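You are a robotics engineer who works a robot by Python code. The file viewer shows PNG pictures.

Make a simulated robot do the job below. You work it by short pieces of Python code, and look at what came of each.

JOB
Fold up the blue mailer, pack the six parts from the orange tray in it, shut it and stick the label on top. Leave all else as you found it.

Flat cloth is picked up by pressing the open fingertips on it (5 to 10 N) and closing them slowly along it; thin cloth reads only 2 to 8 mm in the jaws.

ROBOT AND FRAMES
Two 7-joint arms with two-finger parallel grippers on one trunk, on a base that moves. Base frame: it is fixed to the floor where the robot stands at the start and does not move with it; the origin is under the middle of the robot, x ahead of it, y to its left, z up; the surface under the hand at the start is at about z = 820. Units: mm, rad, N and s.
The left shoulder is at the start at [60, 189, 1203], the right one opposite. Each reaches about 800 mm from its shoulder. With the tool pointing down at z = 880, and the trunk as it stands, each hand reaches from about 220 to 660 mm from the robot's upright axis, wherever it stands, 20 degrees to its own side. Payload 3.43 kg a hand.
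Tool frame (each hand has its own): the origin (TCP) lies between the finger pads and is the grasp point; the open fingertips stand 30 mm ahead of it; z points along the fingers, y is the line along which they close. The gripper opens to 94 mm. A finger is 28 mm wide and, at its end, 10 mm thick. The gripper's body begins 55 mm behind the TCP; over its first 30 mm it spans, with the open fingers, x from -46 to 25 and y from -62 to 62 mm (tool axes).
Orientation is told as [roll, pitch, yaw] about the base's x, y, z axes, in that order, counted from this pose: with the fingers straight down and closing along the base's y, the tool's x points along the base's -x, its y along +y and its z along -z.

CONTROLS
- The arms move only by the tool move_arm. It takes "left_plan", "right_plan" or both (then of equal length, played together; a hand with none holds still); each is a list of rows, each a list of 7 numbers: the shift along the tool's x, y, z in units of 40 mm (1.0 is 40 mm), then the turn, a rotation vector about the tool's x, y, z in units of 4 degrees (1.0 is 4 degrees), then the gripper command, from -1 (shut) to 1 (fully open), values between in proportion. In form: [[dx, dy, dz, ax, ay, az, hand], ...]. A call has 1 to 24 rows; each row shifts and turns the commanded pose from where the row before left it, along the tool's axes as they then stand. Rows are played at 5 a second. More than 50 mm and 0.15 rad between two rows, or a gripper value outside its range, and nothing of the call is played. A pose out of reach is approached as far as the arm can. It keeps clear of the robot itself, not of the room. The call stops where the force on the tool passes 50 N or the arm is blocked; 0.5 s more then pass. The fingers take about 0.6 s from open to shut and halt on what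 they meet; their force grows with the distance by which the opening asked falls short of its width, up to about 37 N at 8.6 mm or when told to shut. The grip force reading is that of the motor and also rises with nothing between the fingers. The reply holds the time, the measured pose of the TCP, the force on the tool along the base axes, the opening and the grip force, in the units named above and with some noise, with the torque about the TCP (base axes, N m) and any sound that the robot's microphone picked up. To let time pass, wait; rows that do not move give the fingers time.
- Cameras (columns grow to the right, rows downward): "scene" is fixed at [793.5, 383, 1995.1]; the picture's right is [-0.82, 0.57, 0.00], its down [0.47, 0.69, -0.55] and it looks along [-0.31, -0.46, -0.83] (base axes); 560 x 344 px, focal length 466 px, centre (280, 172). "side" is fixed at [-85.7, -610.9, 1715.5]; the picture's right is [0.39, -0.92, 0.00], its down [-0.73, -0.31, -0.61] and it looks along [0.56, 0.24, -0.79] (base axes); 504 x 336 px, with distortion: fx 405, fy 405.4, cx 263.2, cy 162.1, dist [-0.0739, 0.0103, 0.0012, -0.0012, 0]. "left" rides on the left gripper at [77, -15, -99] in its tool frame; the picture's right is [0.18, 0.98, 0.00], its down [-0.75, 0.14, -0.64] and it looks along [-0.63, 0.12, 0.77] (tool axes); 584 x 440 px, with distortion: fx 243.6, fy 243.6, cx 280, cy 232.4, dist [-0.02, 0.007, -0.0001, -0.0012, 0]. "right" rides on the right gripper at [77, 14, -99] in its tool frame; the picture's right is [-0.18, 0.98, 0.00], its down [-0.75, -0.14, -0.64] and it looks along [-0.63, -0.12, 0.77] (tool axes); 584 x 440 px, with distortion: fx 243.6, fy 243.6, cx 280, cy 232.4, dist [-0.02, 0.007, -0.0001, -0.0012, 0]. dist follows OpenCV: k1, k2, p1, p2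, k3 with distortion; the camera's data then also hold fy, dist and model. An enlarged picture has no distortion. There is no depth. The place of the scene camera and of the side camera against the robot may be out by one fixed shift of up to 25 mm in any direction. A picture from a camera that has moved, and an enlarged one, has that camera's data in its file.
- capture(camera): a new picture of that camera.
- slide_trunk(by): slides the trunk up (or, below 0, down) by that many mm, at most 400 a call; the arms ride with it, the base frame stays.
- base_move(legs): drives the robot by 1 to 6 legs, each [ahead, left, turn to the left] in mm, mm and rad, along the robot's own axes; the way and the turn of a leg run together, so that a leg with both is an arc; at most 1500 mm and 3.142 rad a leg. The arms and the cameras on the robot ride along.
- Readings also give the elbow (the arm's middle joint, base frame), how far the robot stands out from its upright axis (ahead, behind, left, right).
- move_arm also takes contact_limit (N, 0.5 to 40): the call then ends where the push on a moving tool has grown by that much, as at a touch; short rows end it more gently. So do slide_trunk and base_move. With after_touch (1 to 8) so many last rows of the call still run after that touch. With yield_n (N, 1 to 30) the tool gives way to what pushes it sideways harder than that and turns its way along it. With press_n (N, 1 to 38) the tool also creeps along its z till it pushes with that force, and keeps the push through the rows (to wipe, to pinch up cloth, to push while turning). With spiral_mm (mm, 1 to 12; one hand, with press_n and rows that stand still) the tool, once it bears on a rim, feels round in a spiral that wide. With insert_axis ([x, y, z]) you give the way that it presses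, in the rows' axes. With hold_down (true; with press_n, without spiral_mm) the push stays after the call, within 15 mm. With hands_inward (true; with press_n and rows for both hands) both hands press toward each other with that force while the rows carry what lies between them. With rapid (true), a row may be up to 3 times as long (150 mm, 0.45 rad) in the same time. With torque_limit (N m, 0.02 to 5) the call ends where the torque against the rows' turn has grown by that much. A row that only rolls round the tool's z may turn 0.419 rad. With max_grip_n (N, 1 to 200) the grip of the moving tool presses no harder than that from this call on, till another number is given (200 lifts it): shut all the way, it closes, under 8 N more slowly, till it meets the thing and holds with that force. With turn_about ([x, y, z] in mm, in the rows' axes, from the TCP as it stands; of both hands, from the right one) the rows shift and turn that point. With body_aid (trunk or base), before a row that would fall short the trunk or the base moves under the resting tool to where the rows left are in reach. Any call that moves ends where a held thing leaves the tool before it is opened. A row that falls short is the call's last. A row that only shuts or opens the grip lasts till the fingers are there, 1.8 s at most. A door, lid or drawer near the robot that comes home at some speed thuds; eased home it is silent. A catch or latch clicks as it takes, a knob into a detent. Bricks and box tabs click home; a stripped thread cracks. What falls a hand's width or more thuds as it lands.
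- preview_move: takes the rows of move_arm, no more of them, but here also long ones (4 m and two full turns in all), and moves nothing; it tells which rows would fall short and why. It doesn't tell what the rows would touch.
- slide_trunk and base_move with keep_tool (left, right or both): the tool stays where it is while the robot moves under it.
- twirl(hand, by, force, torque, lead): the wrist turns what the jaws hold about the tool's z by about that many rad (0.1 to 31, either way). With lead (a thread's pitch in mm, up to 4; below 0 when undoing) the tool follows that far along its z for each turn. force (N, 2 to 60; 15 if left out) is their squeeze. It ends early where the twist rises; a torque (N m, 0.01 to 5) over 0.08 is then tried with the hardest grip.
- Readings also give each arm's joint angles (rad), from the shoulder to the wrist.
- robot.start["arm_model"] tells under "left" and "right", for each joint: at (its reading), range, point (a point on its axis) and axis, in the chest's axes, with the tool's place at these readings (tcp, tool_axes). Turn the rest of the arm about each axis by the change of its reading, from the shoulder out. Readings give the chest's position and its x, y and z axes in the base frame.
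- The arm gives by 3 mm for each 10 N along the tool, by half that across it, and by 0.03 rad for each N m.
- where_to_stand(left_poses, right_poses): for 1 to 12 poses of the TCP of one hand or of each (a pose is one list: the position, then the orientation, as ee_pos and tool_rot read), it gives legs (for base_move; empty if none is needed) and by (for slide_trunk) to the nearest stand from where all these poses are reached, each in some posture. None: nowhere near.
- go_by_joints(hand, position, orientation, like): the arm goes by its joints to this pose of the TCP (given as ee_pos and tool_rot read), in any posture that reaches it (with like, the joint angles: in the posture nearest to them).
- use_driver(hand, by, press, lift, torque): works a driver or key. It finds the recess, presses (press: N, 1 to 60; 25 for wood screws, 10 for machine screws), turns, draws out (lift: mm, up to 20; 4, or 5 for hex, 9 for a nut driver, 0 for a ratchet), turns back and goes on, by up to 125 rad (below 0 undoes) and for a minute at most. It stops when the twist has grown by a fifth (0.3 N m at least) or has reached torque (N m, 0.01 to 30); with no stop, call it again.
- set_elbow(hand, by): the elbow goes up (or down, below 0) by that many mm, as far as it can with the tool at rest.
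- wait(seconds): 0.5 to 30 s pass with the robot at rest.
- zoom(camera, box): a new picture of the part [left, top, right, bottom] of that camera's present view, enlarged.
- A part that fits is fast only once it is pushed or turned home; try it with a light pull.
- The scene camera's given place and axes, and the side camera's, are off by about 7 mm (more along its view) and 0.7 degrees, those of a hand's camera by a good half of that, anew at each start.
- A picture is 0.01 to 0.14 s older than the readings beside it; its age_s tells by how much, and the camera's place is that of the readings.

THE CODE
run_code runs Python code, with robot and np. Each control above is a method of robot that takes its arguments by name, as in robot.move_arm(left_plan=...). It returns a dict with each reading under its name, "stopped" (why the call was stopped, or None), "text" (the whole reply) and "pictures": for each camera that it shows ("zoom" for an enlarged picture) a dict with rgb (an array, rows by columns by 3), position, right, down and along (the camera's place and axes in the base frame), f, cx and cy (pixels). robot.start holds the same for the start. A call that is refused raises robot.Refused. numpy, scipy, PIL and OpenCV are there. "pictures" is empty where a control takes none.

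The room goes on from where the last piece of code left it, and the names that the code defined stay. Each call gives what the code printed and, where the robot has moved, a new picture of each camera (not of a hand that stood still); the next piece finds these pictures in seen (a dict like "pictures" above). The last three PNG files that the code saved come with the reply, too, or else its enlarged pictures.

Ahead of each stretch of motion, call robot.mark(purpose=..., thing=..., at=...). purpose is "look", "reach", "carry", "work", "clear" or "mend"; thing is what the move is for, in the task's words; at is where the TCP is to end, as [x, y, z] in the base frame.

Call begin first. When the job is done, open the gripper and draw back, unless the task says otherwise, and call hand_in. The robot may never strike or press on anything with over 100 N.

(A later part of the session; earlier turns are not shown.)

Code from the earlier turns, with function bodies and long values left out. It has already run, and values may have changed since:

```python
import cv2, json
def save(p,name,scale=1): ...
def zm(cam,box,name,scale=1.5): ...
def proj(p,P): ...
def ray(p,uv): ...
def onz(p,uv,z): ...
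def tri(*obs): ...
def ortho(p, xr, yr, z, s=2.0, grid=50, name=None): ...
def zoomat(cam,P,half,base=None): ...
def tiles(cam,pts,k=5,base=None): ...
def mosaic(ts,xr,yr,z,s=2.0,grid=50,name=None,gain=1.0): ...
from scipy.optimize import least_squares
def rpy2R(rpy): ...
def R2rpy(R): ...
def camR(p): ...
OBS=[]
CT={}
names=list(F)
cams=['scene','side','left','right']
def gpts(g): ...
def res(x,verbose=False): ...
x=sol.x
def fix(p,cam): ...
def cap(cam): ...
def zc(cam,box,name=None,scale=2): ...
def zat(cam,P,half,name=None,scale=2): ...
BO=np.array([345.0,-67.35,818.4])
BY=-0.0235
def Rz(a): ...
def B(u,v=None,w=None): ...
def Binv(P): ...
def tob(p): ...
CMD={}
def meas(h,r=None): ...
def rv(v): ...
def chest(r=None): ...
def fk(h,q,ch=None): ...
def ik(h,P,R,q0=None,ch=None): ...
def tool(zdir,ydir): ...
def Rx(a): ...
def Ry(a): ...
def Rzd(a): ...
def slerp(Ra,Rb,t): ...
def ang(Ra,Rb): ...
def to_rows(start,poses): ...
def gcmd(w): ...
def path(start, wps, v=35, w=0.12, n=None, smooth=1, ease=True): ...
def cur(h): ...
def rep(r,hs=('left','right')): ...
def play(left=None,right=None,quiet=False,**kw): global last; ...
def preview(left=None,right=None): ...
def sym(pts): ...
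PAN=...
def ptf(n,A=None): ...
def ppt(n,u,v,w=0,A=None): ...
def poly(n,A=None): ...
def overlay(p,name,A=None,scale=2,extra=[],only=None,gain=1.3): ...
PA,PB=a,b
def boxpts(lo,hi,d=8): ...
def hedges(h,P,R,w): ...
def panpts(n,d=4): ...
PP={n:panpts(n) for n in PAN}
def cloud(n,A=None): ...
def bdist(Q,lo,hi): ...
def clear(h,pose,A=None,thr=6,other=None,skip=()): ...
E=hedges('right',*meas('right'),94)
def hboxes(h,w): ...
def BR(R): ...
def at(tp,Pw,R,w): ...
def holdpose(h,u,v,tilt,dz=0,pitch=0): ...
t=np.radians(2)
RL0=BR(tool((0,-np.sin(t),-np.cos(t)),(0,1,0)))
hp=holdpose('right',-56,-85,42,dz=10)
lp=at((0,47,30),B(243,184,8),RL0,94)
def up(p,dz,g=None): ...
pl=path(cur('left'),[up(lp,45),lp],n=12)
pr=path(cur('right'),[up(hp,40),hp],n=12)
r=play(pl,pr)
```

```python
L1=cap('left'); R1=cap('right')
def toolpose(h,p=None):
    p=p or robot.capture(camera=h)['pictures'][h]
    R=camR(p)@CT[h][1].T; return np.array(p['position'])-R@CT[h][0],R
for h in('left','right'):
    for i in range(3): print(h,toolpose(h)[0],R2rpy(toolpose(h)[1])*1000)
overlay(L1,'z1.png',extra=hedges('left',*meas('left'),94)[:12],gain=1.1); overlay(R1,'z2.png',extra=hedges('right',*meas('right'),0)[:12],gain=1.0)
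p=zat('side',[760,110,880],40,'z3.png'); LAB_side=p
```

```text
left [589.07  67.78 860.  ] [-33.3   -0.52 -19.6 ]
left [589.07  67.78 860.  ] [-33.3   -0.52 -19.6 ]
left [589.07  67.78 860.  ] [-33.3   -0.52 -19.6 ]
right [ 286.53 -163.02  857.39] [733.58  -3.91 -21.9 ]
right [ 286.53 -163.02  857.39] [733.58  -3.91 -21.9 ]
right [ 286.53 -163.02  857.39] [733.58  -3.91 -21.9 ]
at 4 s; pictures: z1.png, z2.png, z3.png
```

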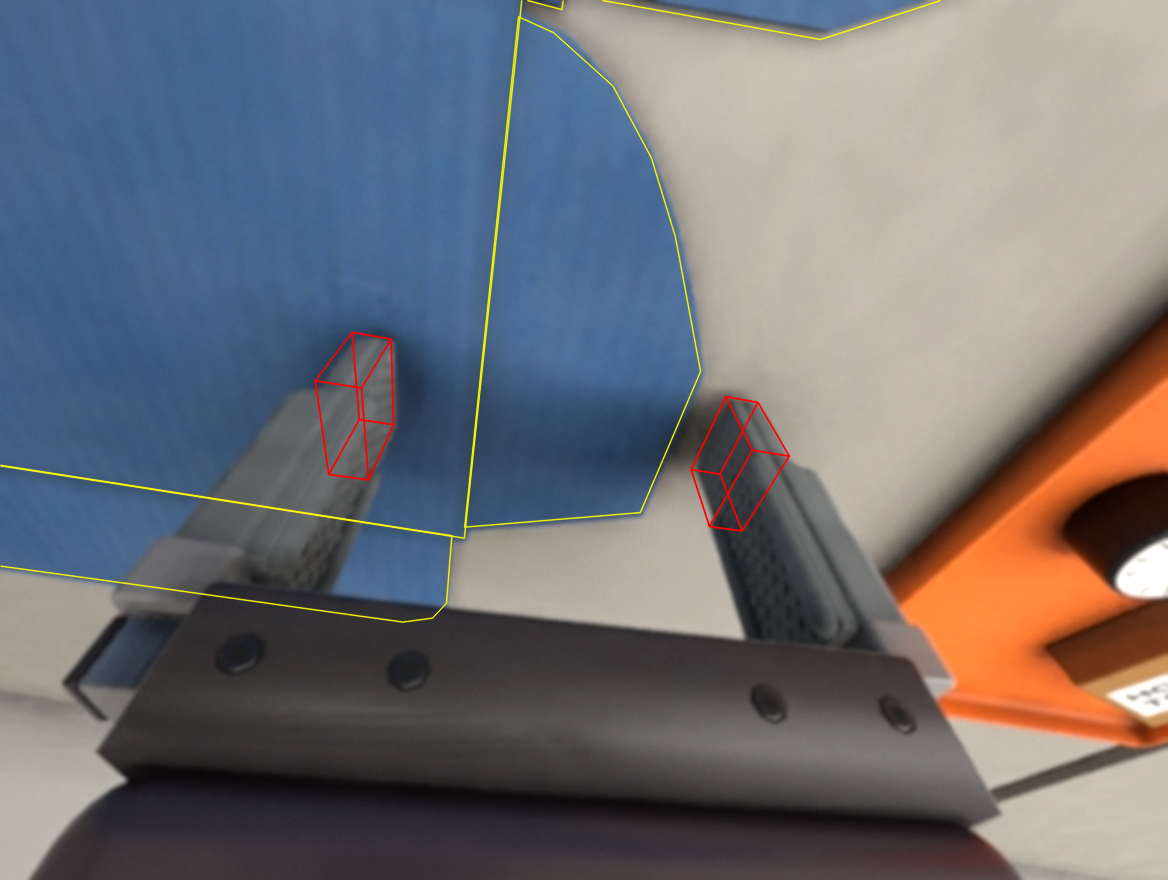

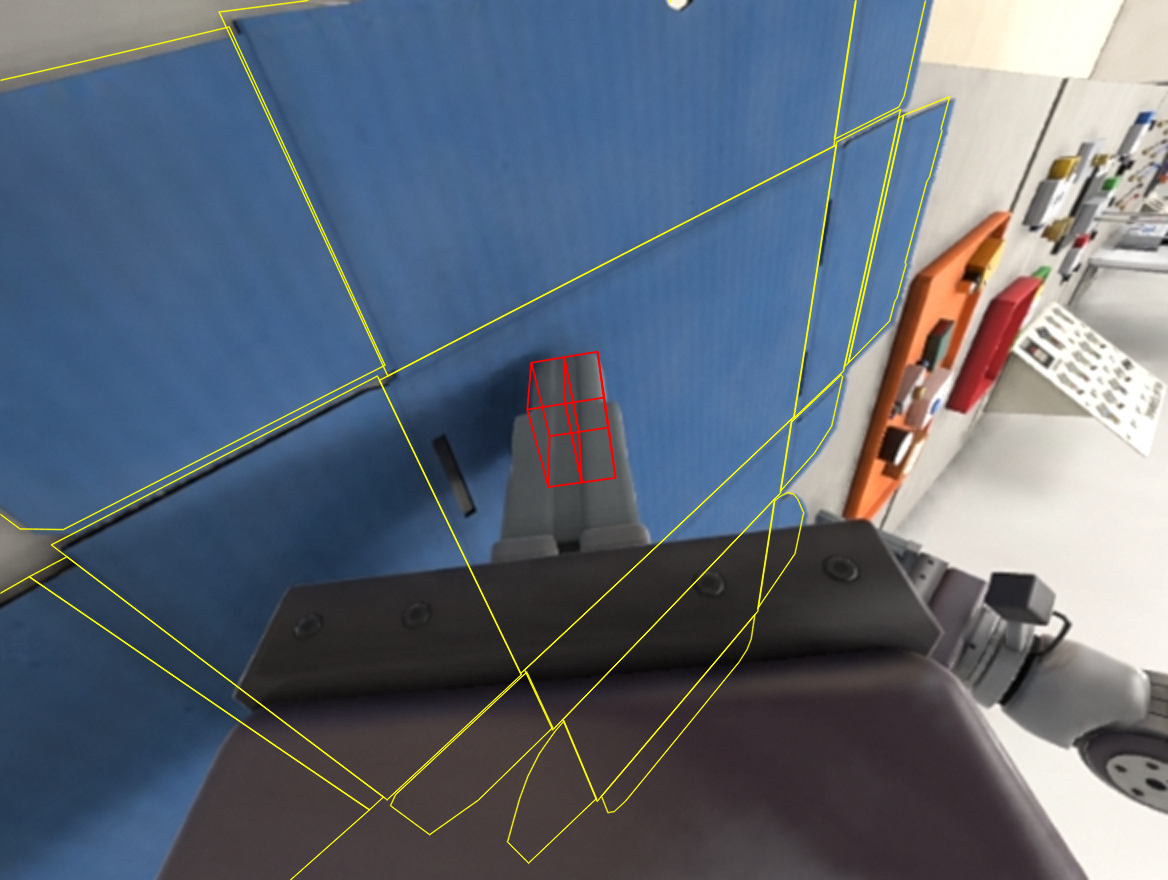

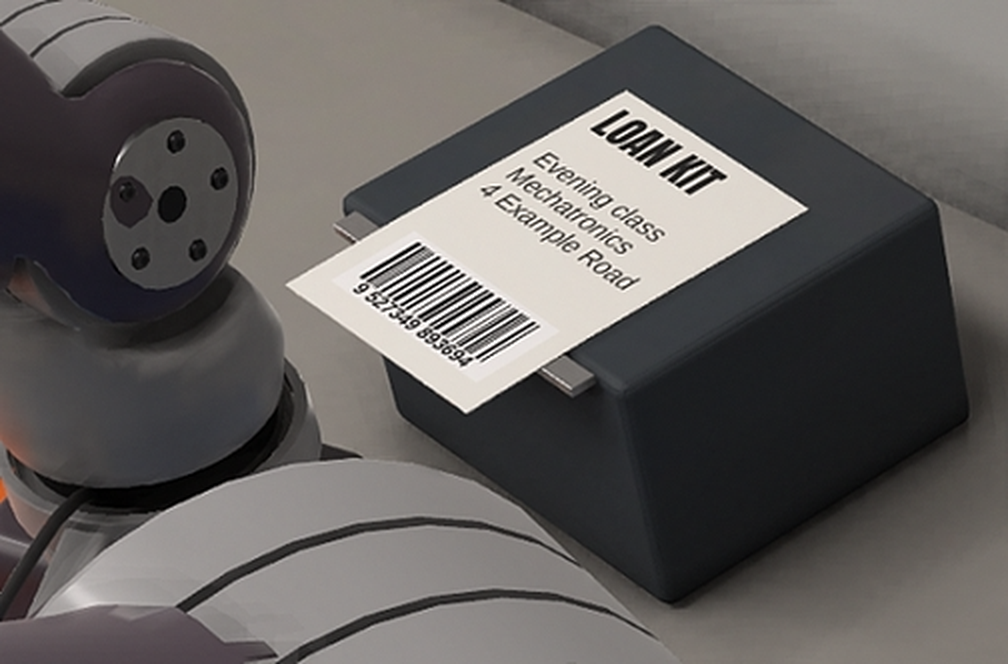

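```python
def shift(p,d,g=None): return (p[0]+np.array(d,float),p[1],p[2] if g is None else g)
def axis(h,d): return [float(a) for a in CMD[h][1].T@(np.array(d,float)/np.linalg.norm(d))]
def tip(h,tp,r=None):
    P,R=meas(h,r); return Binv(P+R@np.array(tp,float))
robot.mark(purpose='work',thing='blue mailer: hold its floor down',at=[float(a) for a in hp[0]-[0,0,10]])
c=cur('right'); c=(c[0],c[1],-0.97)
r=play(right=[shift(c,[0,0,-4]),shift(c,[0,0,-7]),shift(c,[0,0,-8])],press_n=18,insert_axis=axis('right',[0,0,-1]),hold_down=True)
print(r['text'][:400]); print('right tip',tip('right',(0,-10,30)))
robot.mark(purpose='reach',thing='edge of the lid flap',at=[float(a) for a in lp[0]-[0,0,9]])
c=cur('left')
r=play(left=[shift(c,[0,-1.5,-4]),shift(c,[0,-2,-7]),shift(c,[0,-2,-7.5]),shift(c,[0,-2,-7.5]),shift(c,[0,-2,-7.5])],press_n=2)
print(r['text'][:400]); print('left tip',tip('left',(0,47,30)),tip('left',(0,57,30)),tip('left',(0,-47,30)),toolpose('left')[0]); rep(r)
```

```text
t 4.4 stopped: None {'right_still pressing with': 18, "right joints allow a turn about the tool's z of": [5.061, -1.571]}
  right P [ 286.2 -163.1  849.1] cmd-P [ 0.52 -0.55  0.29] dR 0.9 F [0.5, 2.5, 23.2] T [0.39, -0.02, 0.02] w 0.0 28.7 q [ 0.48  0.49  1.33  1.34  1.14  0.74 -1.61]
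time_s: 4.4
left_ee_pos: [589.6, 68.5, 857.3]
left_tool_rot: [-0.034, 0.0, -0.02]
left_force: [-0.3, -0.4, 0.7]
left_ft_torque: [-0.01, -0.05, -0.06]
left_gripper_width: 93.9
left_grasp_force: 0.0
left_joint angles: [-0.213, 1.346, 0.129, 0.827, 0.044, 0.829, 0.164]
left_elbow: [369.8, 121.6, 1218.1]
right_ee_pos: [286.2, -163.1, 849.1]
right_tool_rot: [0.747, -0.007, -0.019]
right_force: [0.5, 2.
right tip [-56.39 -84.06   1.89]
t 5.5 stopped: None {'left_mean force': [-2.2, 0.29, 3.98], 'right_mean force': [0.15, 1.16, 18.95], 'right_still pressing with': 18, "left joints allow a turn about the tool's z of": [3.142, -2.793]}
  left P [588.5  65.  851.7] cmd-P [ 2.68 -2.02 -1.18] dR 0.4 F [-2.1, -0.1, 2.7] T [0.12, 0.06, 0.1] w 93.9 0.0 q [-0.22  1.37  0.12  0.81  0.04  0.84  0.17]
time_s: 5.5
left_ee_pos: [588.5, 65.0, 851.7]
left_tool_rot: [-0.031, 0.0, -0.018]
left_force: [-2.1, -0.1, 2.7]
left_mean force: [-2.2, 0.29, 3.98]
left_ft_torque: [0.12, 0.06, 0.1]
left_gripper_width: 93.9
left_grasp_force: 0.0
left_joint angles: [-0.218, 1.374, 0.122, 0.805, 0.038, 0.836, 0.175]
left_elbow: [370.6, 119.9, 1214.3]
right_ee_pos: [286.2, -163.1, 849.6]
right_tool_rot: [0.745, -0.0
left tip [240.07 184.08   1.86] [240.01 194.08   1.55] [240.59  90.13   4.77] [587.27  65.74 853.46]
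t 5.5 stopped: None {'left_mean force': [-2.2, 0.29, 3.98], 'right_mean force': [0.15, 1.16, 18.95], 'right_still pressing with': 18, "left joints allow a turn about the tool's z of": [3.142, -2.793]}
  left P [588.5  65.  851.7] cmd-P [0. 0. 0.] dR 0.0 F [-2.1, -0.1, 2.7] T [0.12, 0.06, 0.1] w 93.9 0.0 q [-0.22  1.37  0.12  0.81  0.04  0.84  0.17]
  right P [ 286.2 -163.1  849.6] cmd-P [ 0.   0.  -0.5] dR 0.2 F [-0.6, 0.3, 19.4] T [0.31, 0.0, 0.0] w 0.0 28.0 q [ 0.47  0.48  1.33  1.34  1.15  0.74 -1.6 ]
at 6 s; pictures: scene, right, left, side
```

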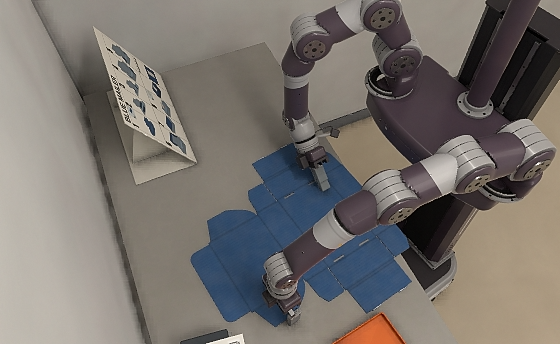

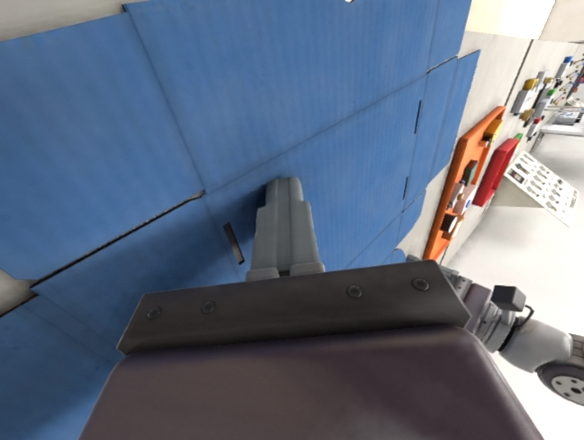

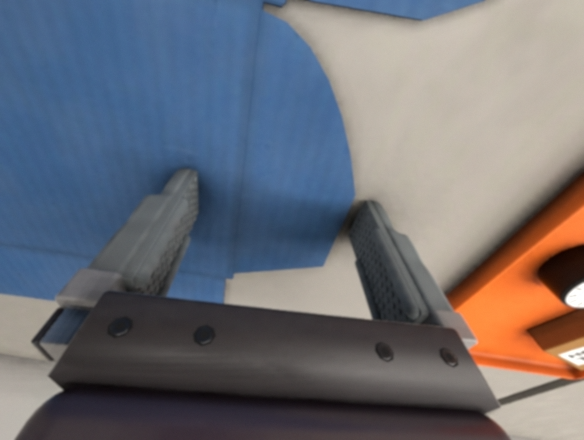

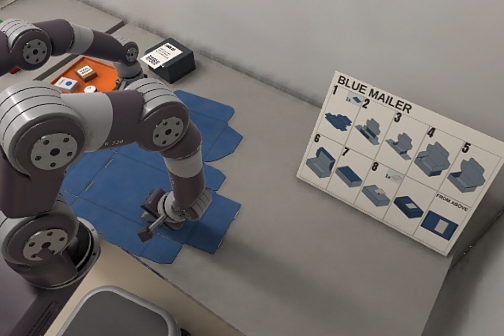

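```python
L2=cap('left'); R2=cap('right')
za=zc('left',[290,130,440,290],'z1.png'); zb=zc('right',[20,0,400,310],'z2.png'); zc2=zc('left',[200,0,480,290],'z3.png')
RAW={'zb':robot.zoom(camera='right',box=[20,0,400,310])['pictures']['zoom'],'zc':robot.zoom(camera='left',box=[200,0,480,290])['pictures']['zoom']}
```

```text
at 6 s; pictures: z1.png, z2.png, z3.png
```

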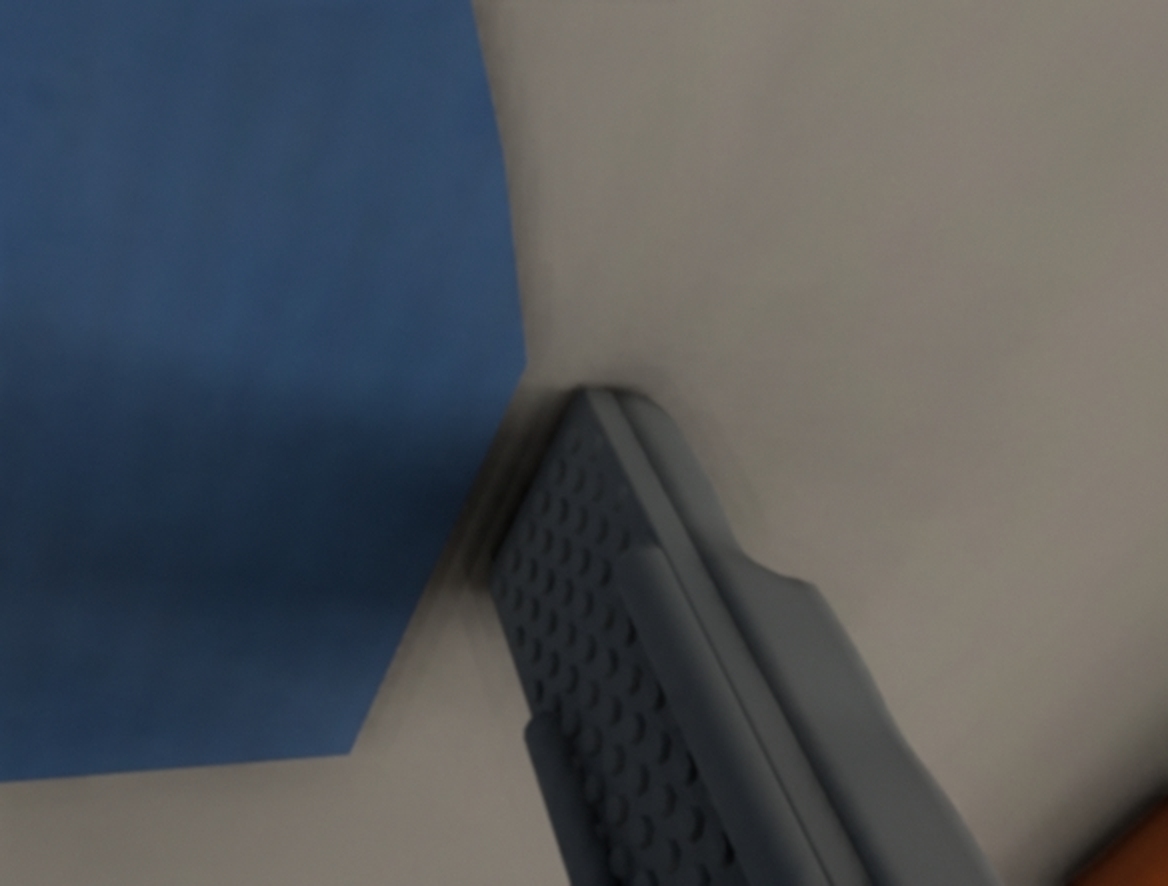

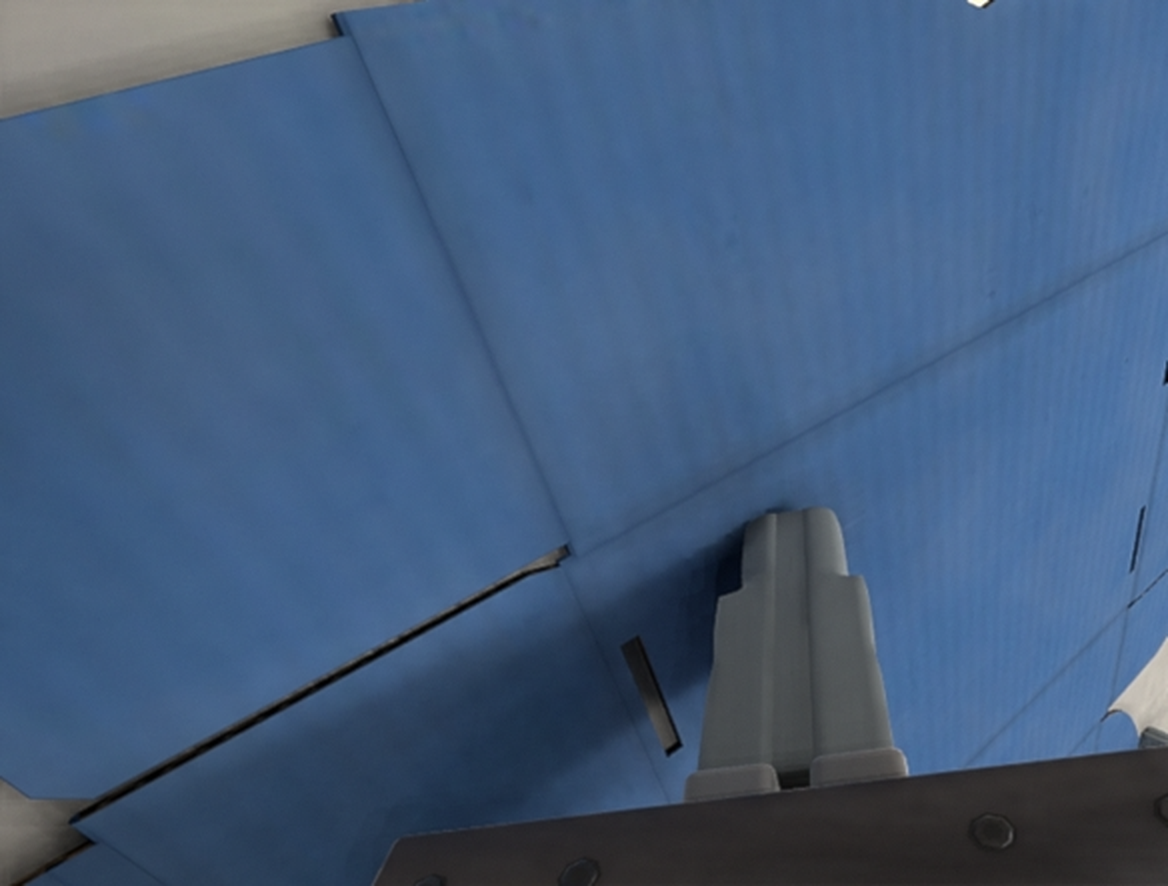

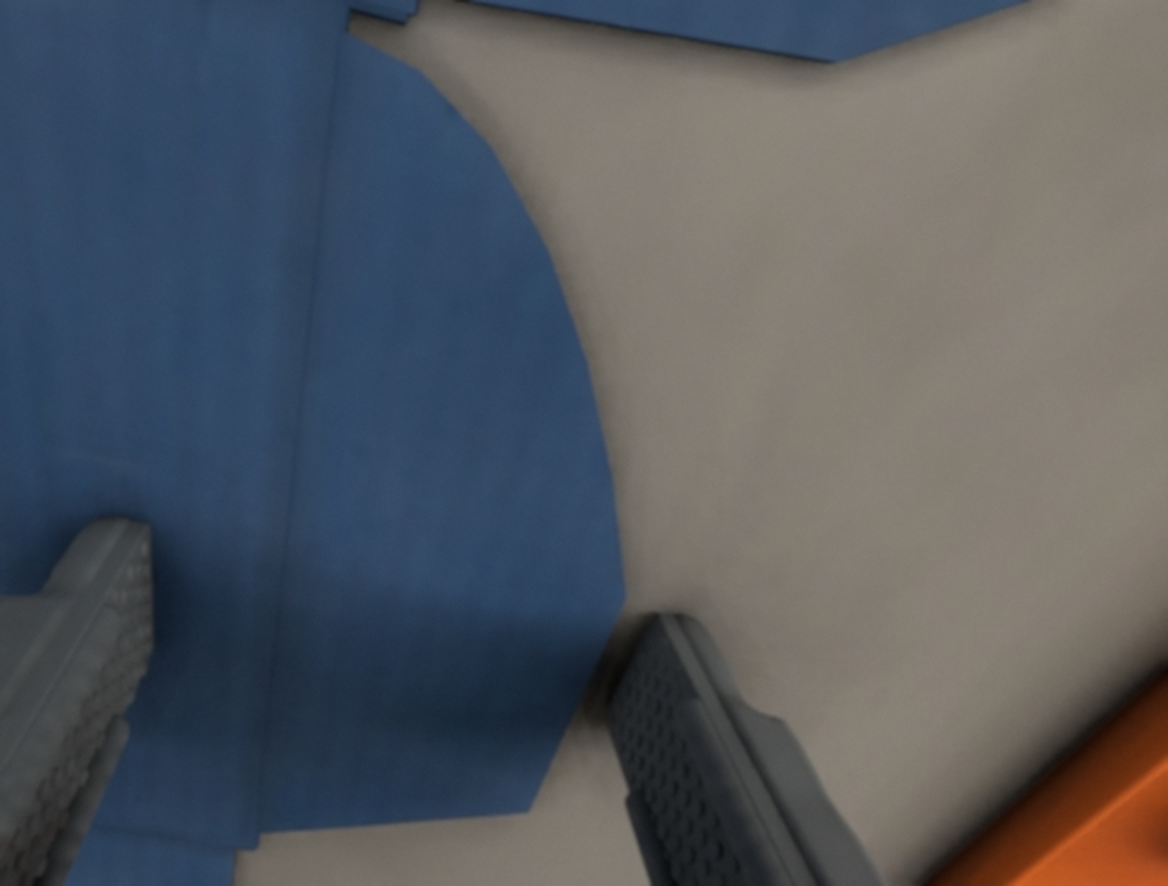

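```python
CT['left']=(np.array([77,-14.5,-99.]),CT['left'][1]); CT['right']=(np.array([77,14.5,-99.]),CT['right'][1])
for h in('left','right'):
    P,R=toolpose(h); Pm,Rm=meas(h); print(h,P,Pm,'reading-cam in base',Pm-P,'tool',R.T@(Pm-P))
def addobs(n,c,p,uv):
    v=np.array([(uv[0]/2-p['cx'])/p['f'],(uv[1]/2-p['cy'])/p['f'],1]); OBS.append((n,c,np.array(p['position']),camR(p),v/np.linalg.norm(v)))
addobs('slotRF','right',RAW['zb'],(651,695)); addobs('outRF','right',RAW['zb'],(77,820))
for n,uv in dict(dustLh=(624,597),dustLt=(529,810),lidL=(258,847),backL=(405,21)).items(): addobs(n,'left',RAW['zc'],uv)
for zfix in(None,822.0):
    f=(lambda x:res(x)) if zfix is None else (lambda x:np.append(res(x),[(x[34]-zfix)/0.4]+list((x[37::3]-x[34])/0.3)))
    sol=least_squares(f,x,x_scale='jac'); x2=sol.x
    print('cost',sol.cost)
    for i,c in enumerate(cams): print(c,x2[6*i:6*i+3].round(1),np.degrees(x2[6*i+3:6*i+6]).round(2))
    P=x2[35:].reshape(-1,3); print('shift',x2[24:27].round(1),'g',x2[27:34].round(1),'z0',x2[34].round(1),'centre',P[:4].mean(0),P[names.index('dustLh')],P[names.index('innerRB')],P[names.index('innerLB')])
```

```text
left [587.26  65.24 853.47] [588.5  65.  851.7] reading-cam in base [ 1.24 -0.24 -1.77] tool [-1.25 -0.17  1.77]
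right [ 286.93 -162.77  849.71] [ 286.2 -163.1  849.6] reading-cam in base [-0.73 -0.33 -0.11] tool [ 0.73 -0.32 -0.16]
cost 49.21702055754411
scene [1.  1.4 2.9] [ 0.7  -0.41  0.57]
side [ 0.7 -1.5  2.9] [ 0.07  0.59 -0.11]
left [-0.2 -7.   6.3] [ 0.33  0.1  -0.14]
right [-4.5 -1.2 -7.7] [-0.33  0.19 -0.01]
shift [ 7.8  6.9 -5.8] g [ 21.9  39.8 -62.6  23.3  47.1 -53.9  13.5] z0 822.3 centre [343.59 -67.68 822.31] [571.94 104.73 822.51] [ 412.88 -345.5   821.63] [425.61 206.15 822.93]
cost 53.675024640815856
scene [0.9 2.  2.7] [ 0.8  -0.42  0.6 ]
side [ 0.7 -1.4  1.6] [ 0.06  0.65 -0.14]
left [-0.2 -7.   6.3] [ 0.33  0.1  -0.15]
right [-4.4 -1.2 -7.8] [-0.33  0.17 -0.02]
shift [ 8.4  8.3 -6.4] g [ 21.9  39.9 -62.5  23.1  47.2 -53.8  13.5] z0 822.1 centre [343.62 -67.74 822.12] [572.14 104.75 822.13] [ 412.75 -345.56  822.05] [425.81 206.28 822.19]
at 6 s; pictures: none, as the robot has not moved
```

```python
x=x2; CAL={c:x[6*i:6*i+6].copy() for i,c in enumerate(cams)}; SH=x[24:27].copy()
P=x[35:].reshape(-1,3); BO=np.array([343.62,-67.74,822.1])
d=(P[0]+P[1]-P[2]-P[3]); d2=P[names.index('innerLB')]-P[names.index('innerRB')]; BY=-np.arctan2(d2[0],d2[1]); print(BY,-np.arctan2(d[0],d[1]))
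print({n:Binv(P[i]).round(1).tolist() for i,n in enumerate(names)})
K=0.9945
PAN={n:(par,None if p is None else (p[0]*K,p[1]*K),a,[(u*K,v*K) for u,v in pts]) for n,(par,p,a,pts) in PAN.items()}
PP={n:panpts(n) for n in PAN}
def tipc(h,tp):
    P,R=toolpose(h); return Binv(P+R@np.array(tp,float))
print('pad',tipc('left',(0,47,30)))
U,V,W=Rz(BY).T
c=cur('left'); robot.mark(purpose='reach',thing='edge of the lid flap',at=[float(a) for a in c[0]-5*V])
r=play(left=[shift(c,1.0*W-1*V),shift(c,1.1*W-3*V),shift(c,1.1*W-4.5*V),shift(c,1.1*W-5.5*V),shift(c,1.1*W-5.5*V),shift(c,1.1*W-5.5*V)])
print('pad',tipc('left',(0,47,30))); zc('left',[290,130,440,290],'z1.png');
```

```text
-0.023669415218705213 -0.02382243453196149
{'slotLB': [43.2, 119.0, 0.0], 'slotLF': [-43.2, 119.1, -0.0], 'slotRB': [43.0, -119.3, 0.0], 'slotRF': [-43.0, -118.8, 0.0], 'innerRB': [75.7, -276.1, -0.1], 'innerRF': [-75.3, -276.1, -0.1], 'innerLB': [75.7, 275.9, 0.1], 'innerLF': [-75.3, 276.4, 0.0], 'earRB': [136.0, -199.5, 0.1], 'earLB': [136.4, 199.4, 0.1], 'dustRt': [284.5, -178.4, 0.1], 'dustRh': [223.7, -178.3, 0.1], 'dustLt': [284.5, 177.8, 0.2], 'dustLh': [224.4, 177.8, 0.0], 'lidR': [314.0, -115.3, -0.1], 'lidL': [314.0, 115.0, -0.1], 'earRF': [-136.8, -199.5, -0.0], 'backR': [154.5, -122.8, -0.2], 'backL': [154.6, 122.3, -0.1], 'outRF': [-82.4, -198.7, 0.1], 'outRB': [83.0, -199.3, -0.1], 'outLB': [82.6, 199.0, -0.0]}
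pad [240.02 184.83   0.04]
t 6.8 stopped: None {'left_mean force': [-0.13, 0.1, 0.18], 'right_mean force': [-0.7, 1.27, 18.46], 'right_still pressing with': 18, "left joints allow a turn about the tool's z of": [3.142, -2.793]}
  left P [588.8  59.3 852.1] cmd-P [-0.43  0.2   0.7 ] dR 0.2 F [-0.8, -0.3, 0.9] T [0.0, 0.02, -0.03] w 93.9 0.1 q [-0.23  1.37  0.12  0.81  0.04  0.83  0.18]
pad [241.19 178.87  -1.56]
at 7 s; pictures: scene, left, side, z1.png
```

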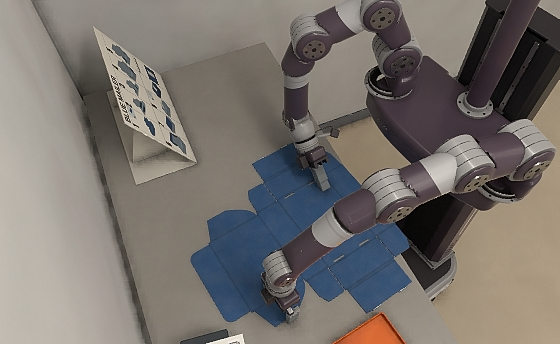

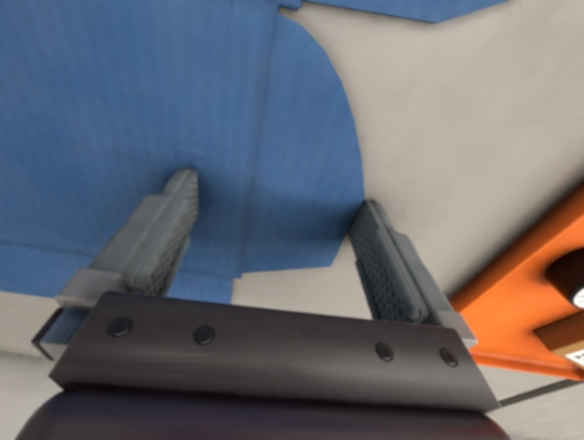

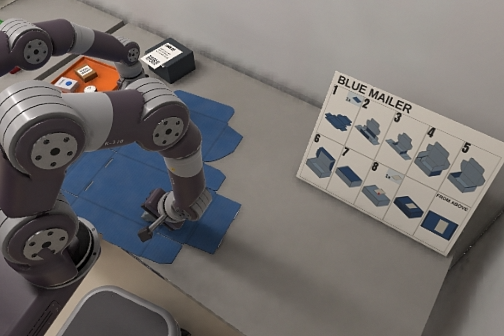

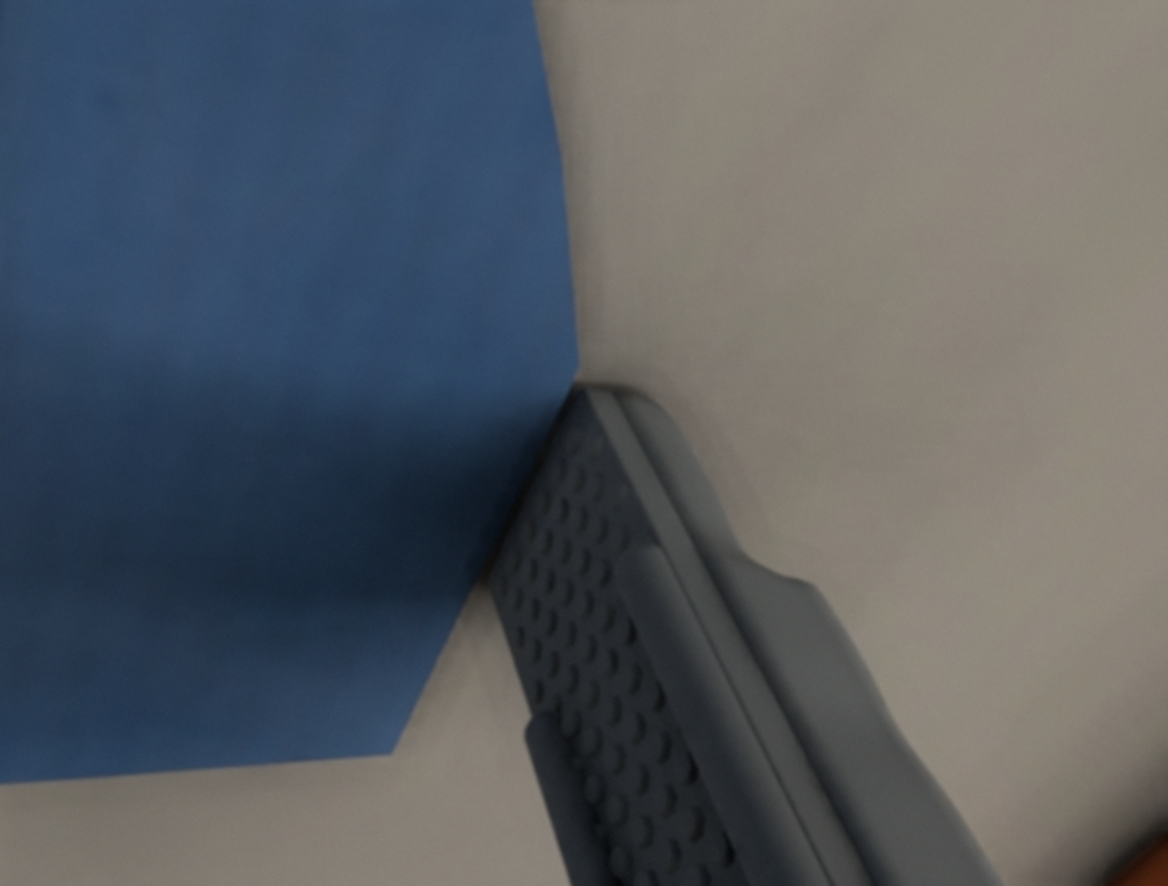

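```python
c=cur('left'); robot.mark(purpose='work',thing='blue mailer: raise the lid by its side flap',at=[float(a) for a in c[0]+20*W-5*V])
r=play(left=[shift(c,-1.0*V),shift(c,-1.8*V),shift(c,-1.8*V),shift(c,-1.8*V)])
print('pad',tipc('left',(0,47,30)),tip('left',(0,47,30))); zc('left',[290,130,440,290],'z1.png');
```

```text
t 8.3 stopped: None {'left_mean force': [0.15, 1.27, 0.0], 'right_mean force': [-0.17, 0.82, 18.45], 'right_still pressing with': 18, "left joints allow a turn about the tool's z of": [3.142, -2.793]}
  left P [588.5  58.3 852.7] cmd-P [-0.17 -0.6   0.1 ] dR 0.1 F [0.9, 2.3, 0.6] T [0.1, 0.02, -0.01] w 93.9 0.0 q [-0.23  1.38  0.12  0.8   0.04  0.84  0.18]
pad [240.91 178.22  -0.13] [241.69 177.82  -0.89]
at 8 s; pictures: scene, side, z1.png
```

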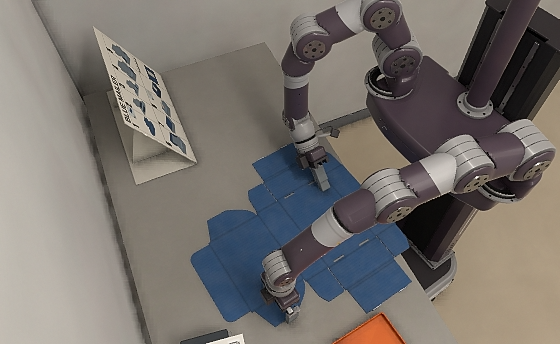

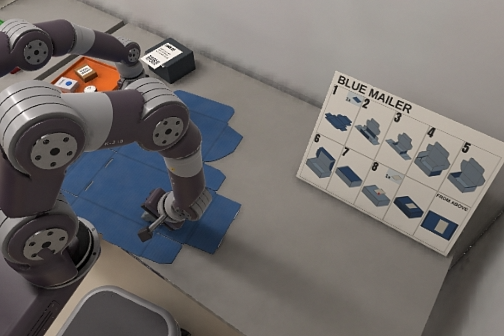

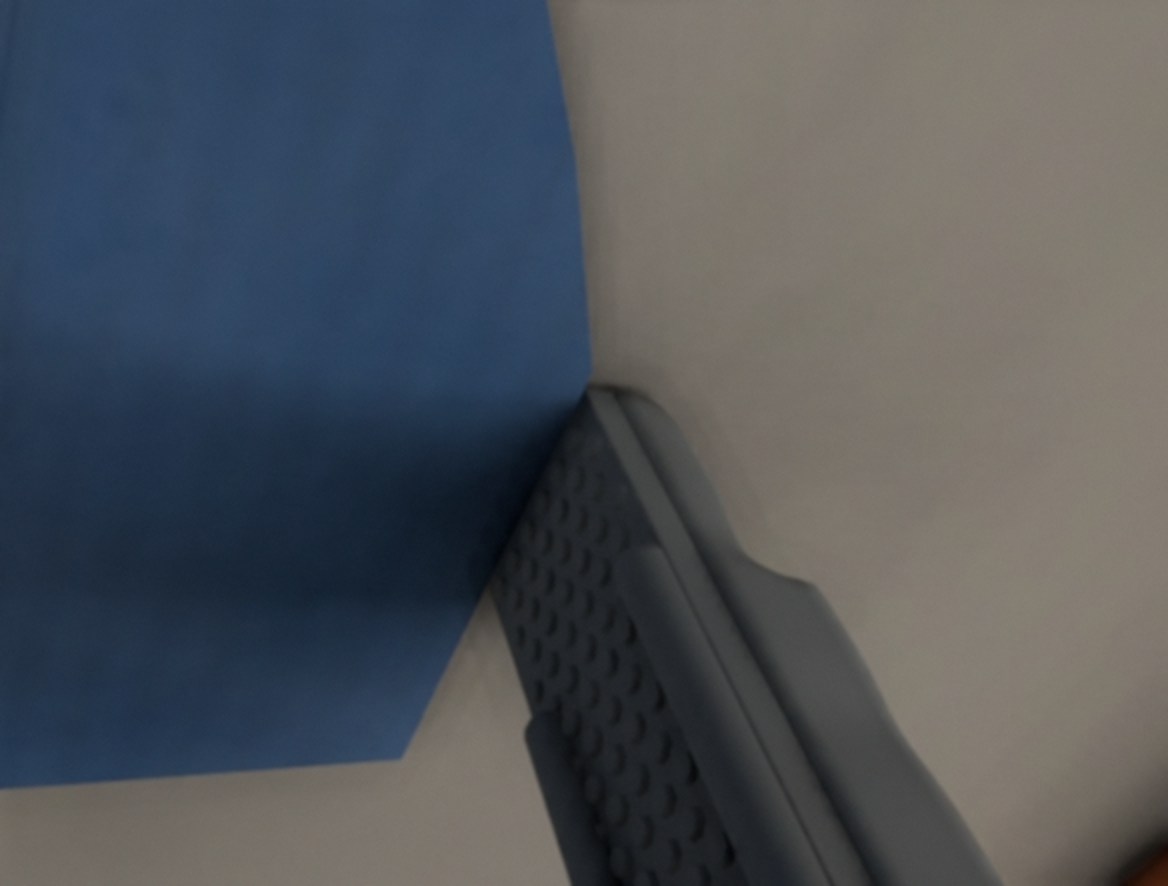

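```python
c=cur('left'); hs=[0,0,0.4,1,2,3.2,4.6,6,7.5,9,10.5,12,13.5,15,15,15]
r=play(left=[shift(c,h*W-(0.3+h*h/160)*V) for h in hs],press_n=2.5,insert_axis=axis('left',-V))
print('pad',tipc('left',(0,47,30)),tip('left',(0,47,30))); overlay(zc('left',[150,0,500,300]),'z1.png'); overlay(zat('scene',B(230,100,0),55),'z2.png'); overlay(zat('side',B(280,-60,0),50),'z3.png')
```

```text
t 11.8 stopped: None {'left_mean force': [0.0, 0.12, -0.01], 'right_mean force': [-0.15, 1.16, 18.46], 'right_still pressing with': 18, "left joints allow a turn about the tool's z of": [3.142, -2.793]}
  left P [587.4  52.1 866.8] cmd-P [0.89 3.9  1.  ] dR 0.2 F [0.1, 0.6, 0.1] T [0.01, 0.02, 0.0] w 93.9 0.1 q [-0.24  1.33  0.12  0.83  0.04  0.85  0.19]
pad [240.54 172.38  14.39] [240.74 171.53  13.12]
at 12 s; pictures: scene, left, side, z1.png, z2.png, z3.png
```

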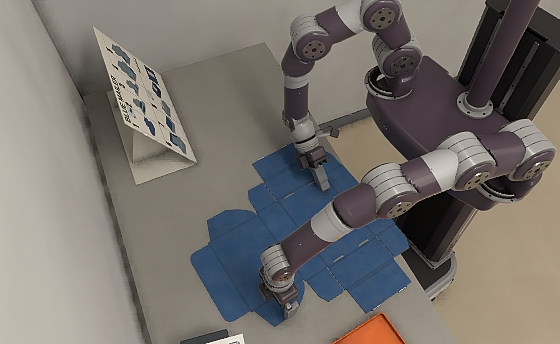

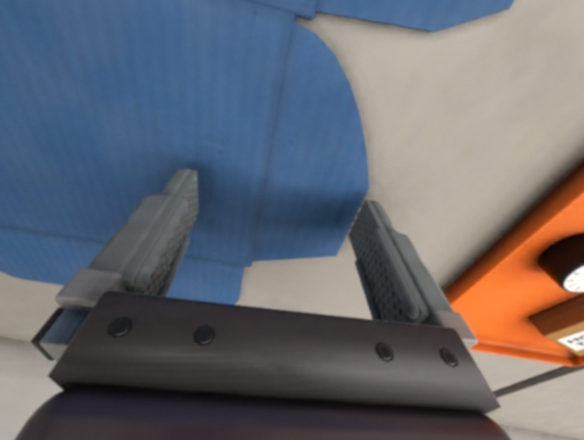

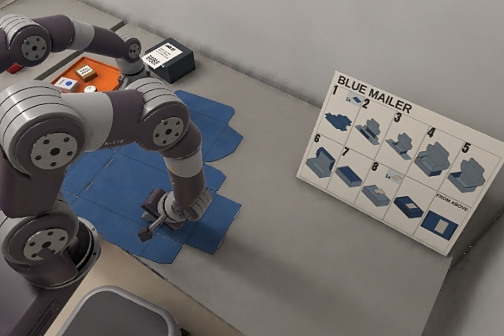

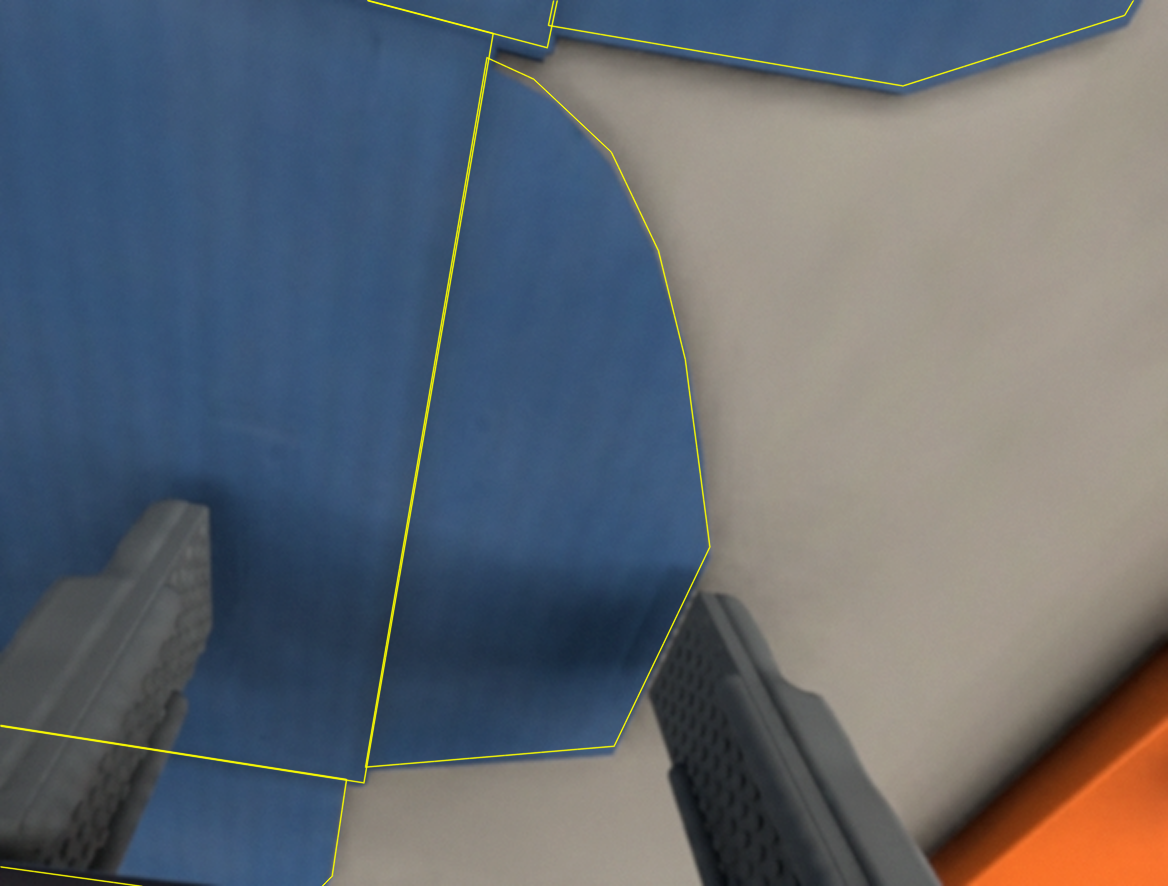

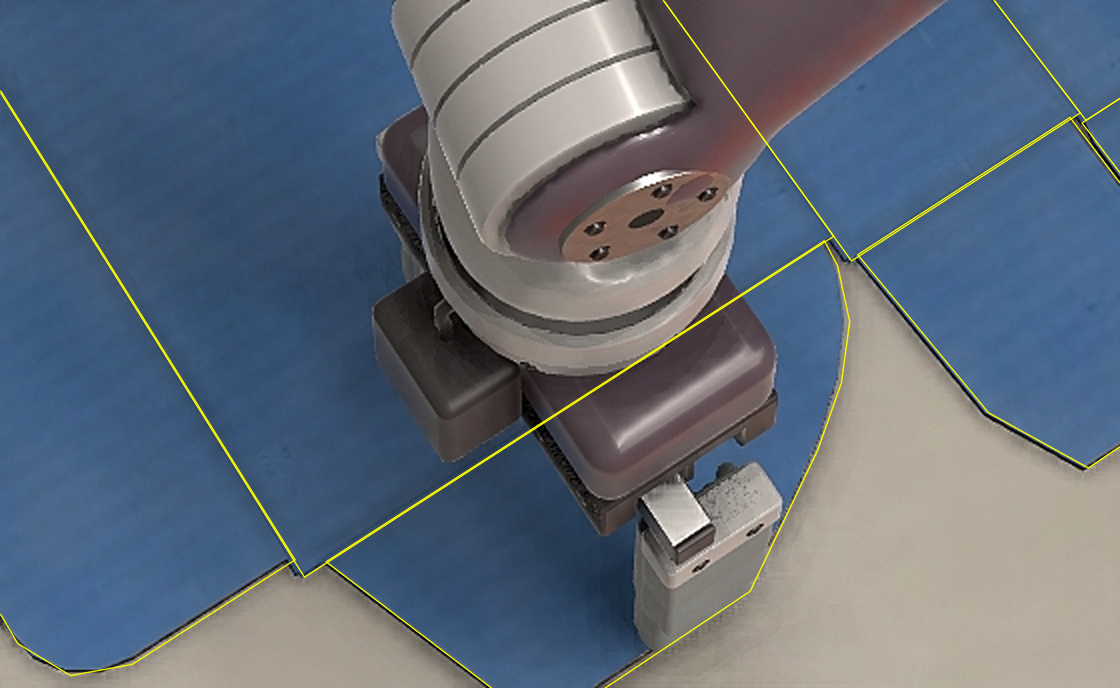

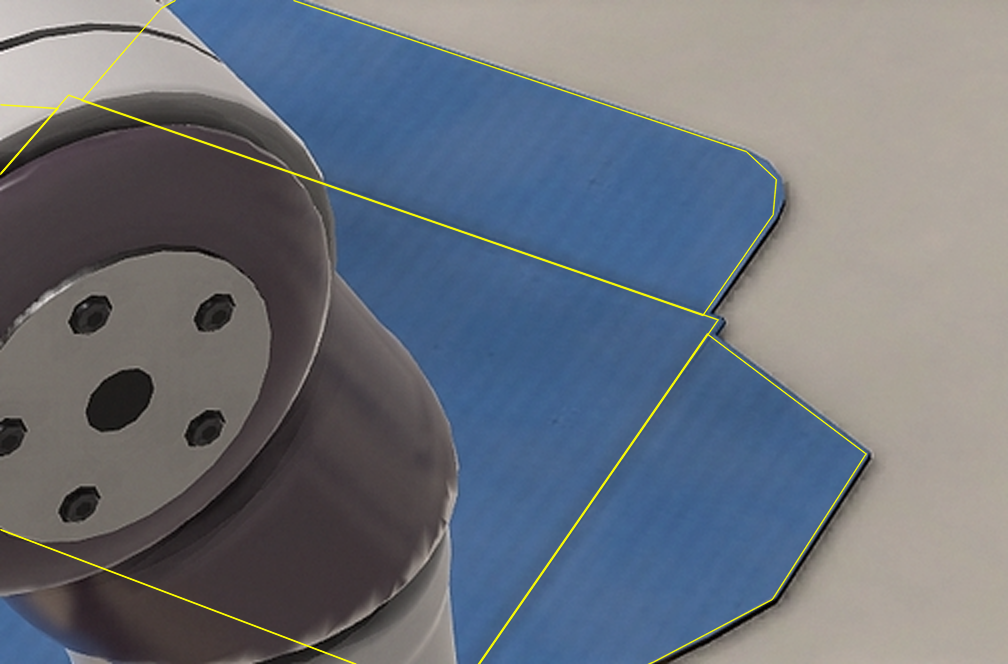

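```python
c=cur('left'); t0=(tipc('left',(0,47,30))+tip('left',(0,47,30)))/2
robot.mark(purpose='mend',thing='edge of the lid flap, which slipped off the fingertip',at=[float(a) for a in c[0]+8*V-15*W])
dv=180.5-t0[1]; dw=-1.2-t0[2]; du=4
e=shift(c,dv*V+dw*W+du*U)
r=play(left=[shift(c,0.7*dv*V-3*W+2*U),shift(c,dv*V-9*W+du*U),shift(e,1.5*W),e,e,e,e])
print('pad',tipc('left',(0,47,30)),tip('left',(0,47,30)))
```

```text
t 13.2 stopped: None {'left_mean force': [0.27, 0.05, -0.06], 'right_mean force': [-0.4, 0.63, 18.65], 'right_still pressing with': 18, "left joints allow a turn about the tool's z of": [3.142, -2.793]}
  left P [593.1  61.  853. ] cmd-P [-1.5  -0.45 -1.15] dR 0.0 F [0.7, -0.5, 0.1] T [-0.02, -0.01, -0.02] w 93.9 0.1 q [-0.22  1.39  0.11  0.78  0.04  0.85  0.18]
pad [244.88 180.49   0.03] [246.23 180.56  -0.68]
at 13 s; pictures: scene, left, side
```

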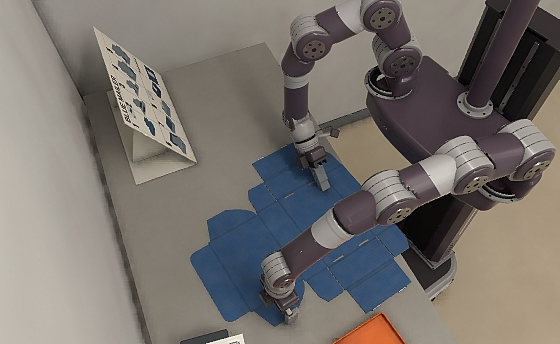

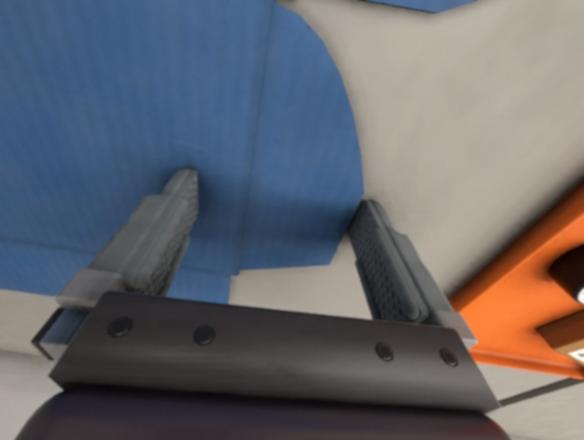

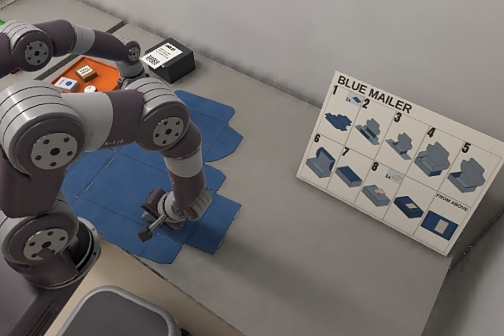

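```python
def nudge(h,d,n=4):
    c=shift(cur(h),d); r=play(**{h:[c]*n},quiet=True); f=np.array(r[h+'_mean force'])@Rz(BY)
    o='right' if h=='left' else 'left'
    print('t',r['time_s'],'F(uvw)',f,'other',np.array(r[o+'_mean force'])@Rz(BY),'P',Binv(meas(h)[0]),Binv(toolpose(h)[0])); return f
f=nudge('left',-1.2*W-1.5*V)
if f[2]<0.7: f=nudge('left',-0.6*W-0.5*V)
for i in range(4):
    if f[1]>3.0: break
    f=nudge('left',-0.8*V)
zc('left',[290,130,440,290],'z1.png');
```

```text
t 14.1 F(uvw) [-0.12  0.84  1.27] other [-0.07  0.62 18.77] P [245.51 132.49  29.7 ] [245.85 132.63  29.74]
t 15.0 F(uvw) [0.17 1.28 1.85] other [ 0.08  0.7  18.57] P [245.42 132.39  29.7 ] [245.86 132.55  29.76]
t 15.9 F(uvw) [0.07 1.65 1.81] other [-0.1   0.34 18.48] P [245.42 132.09  29.6 ] [245.84 132.23  29.74]
t 16.8 F(uvw) [0.95 3.5  1.87] other [-0.51 -0.47 18.24] P [244.84 131.27  28.6 ] [245.33 130.37  30.9 ]
at 17 s; pictures: scene, left, side, z1.png
```

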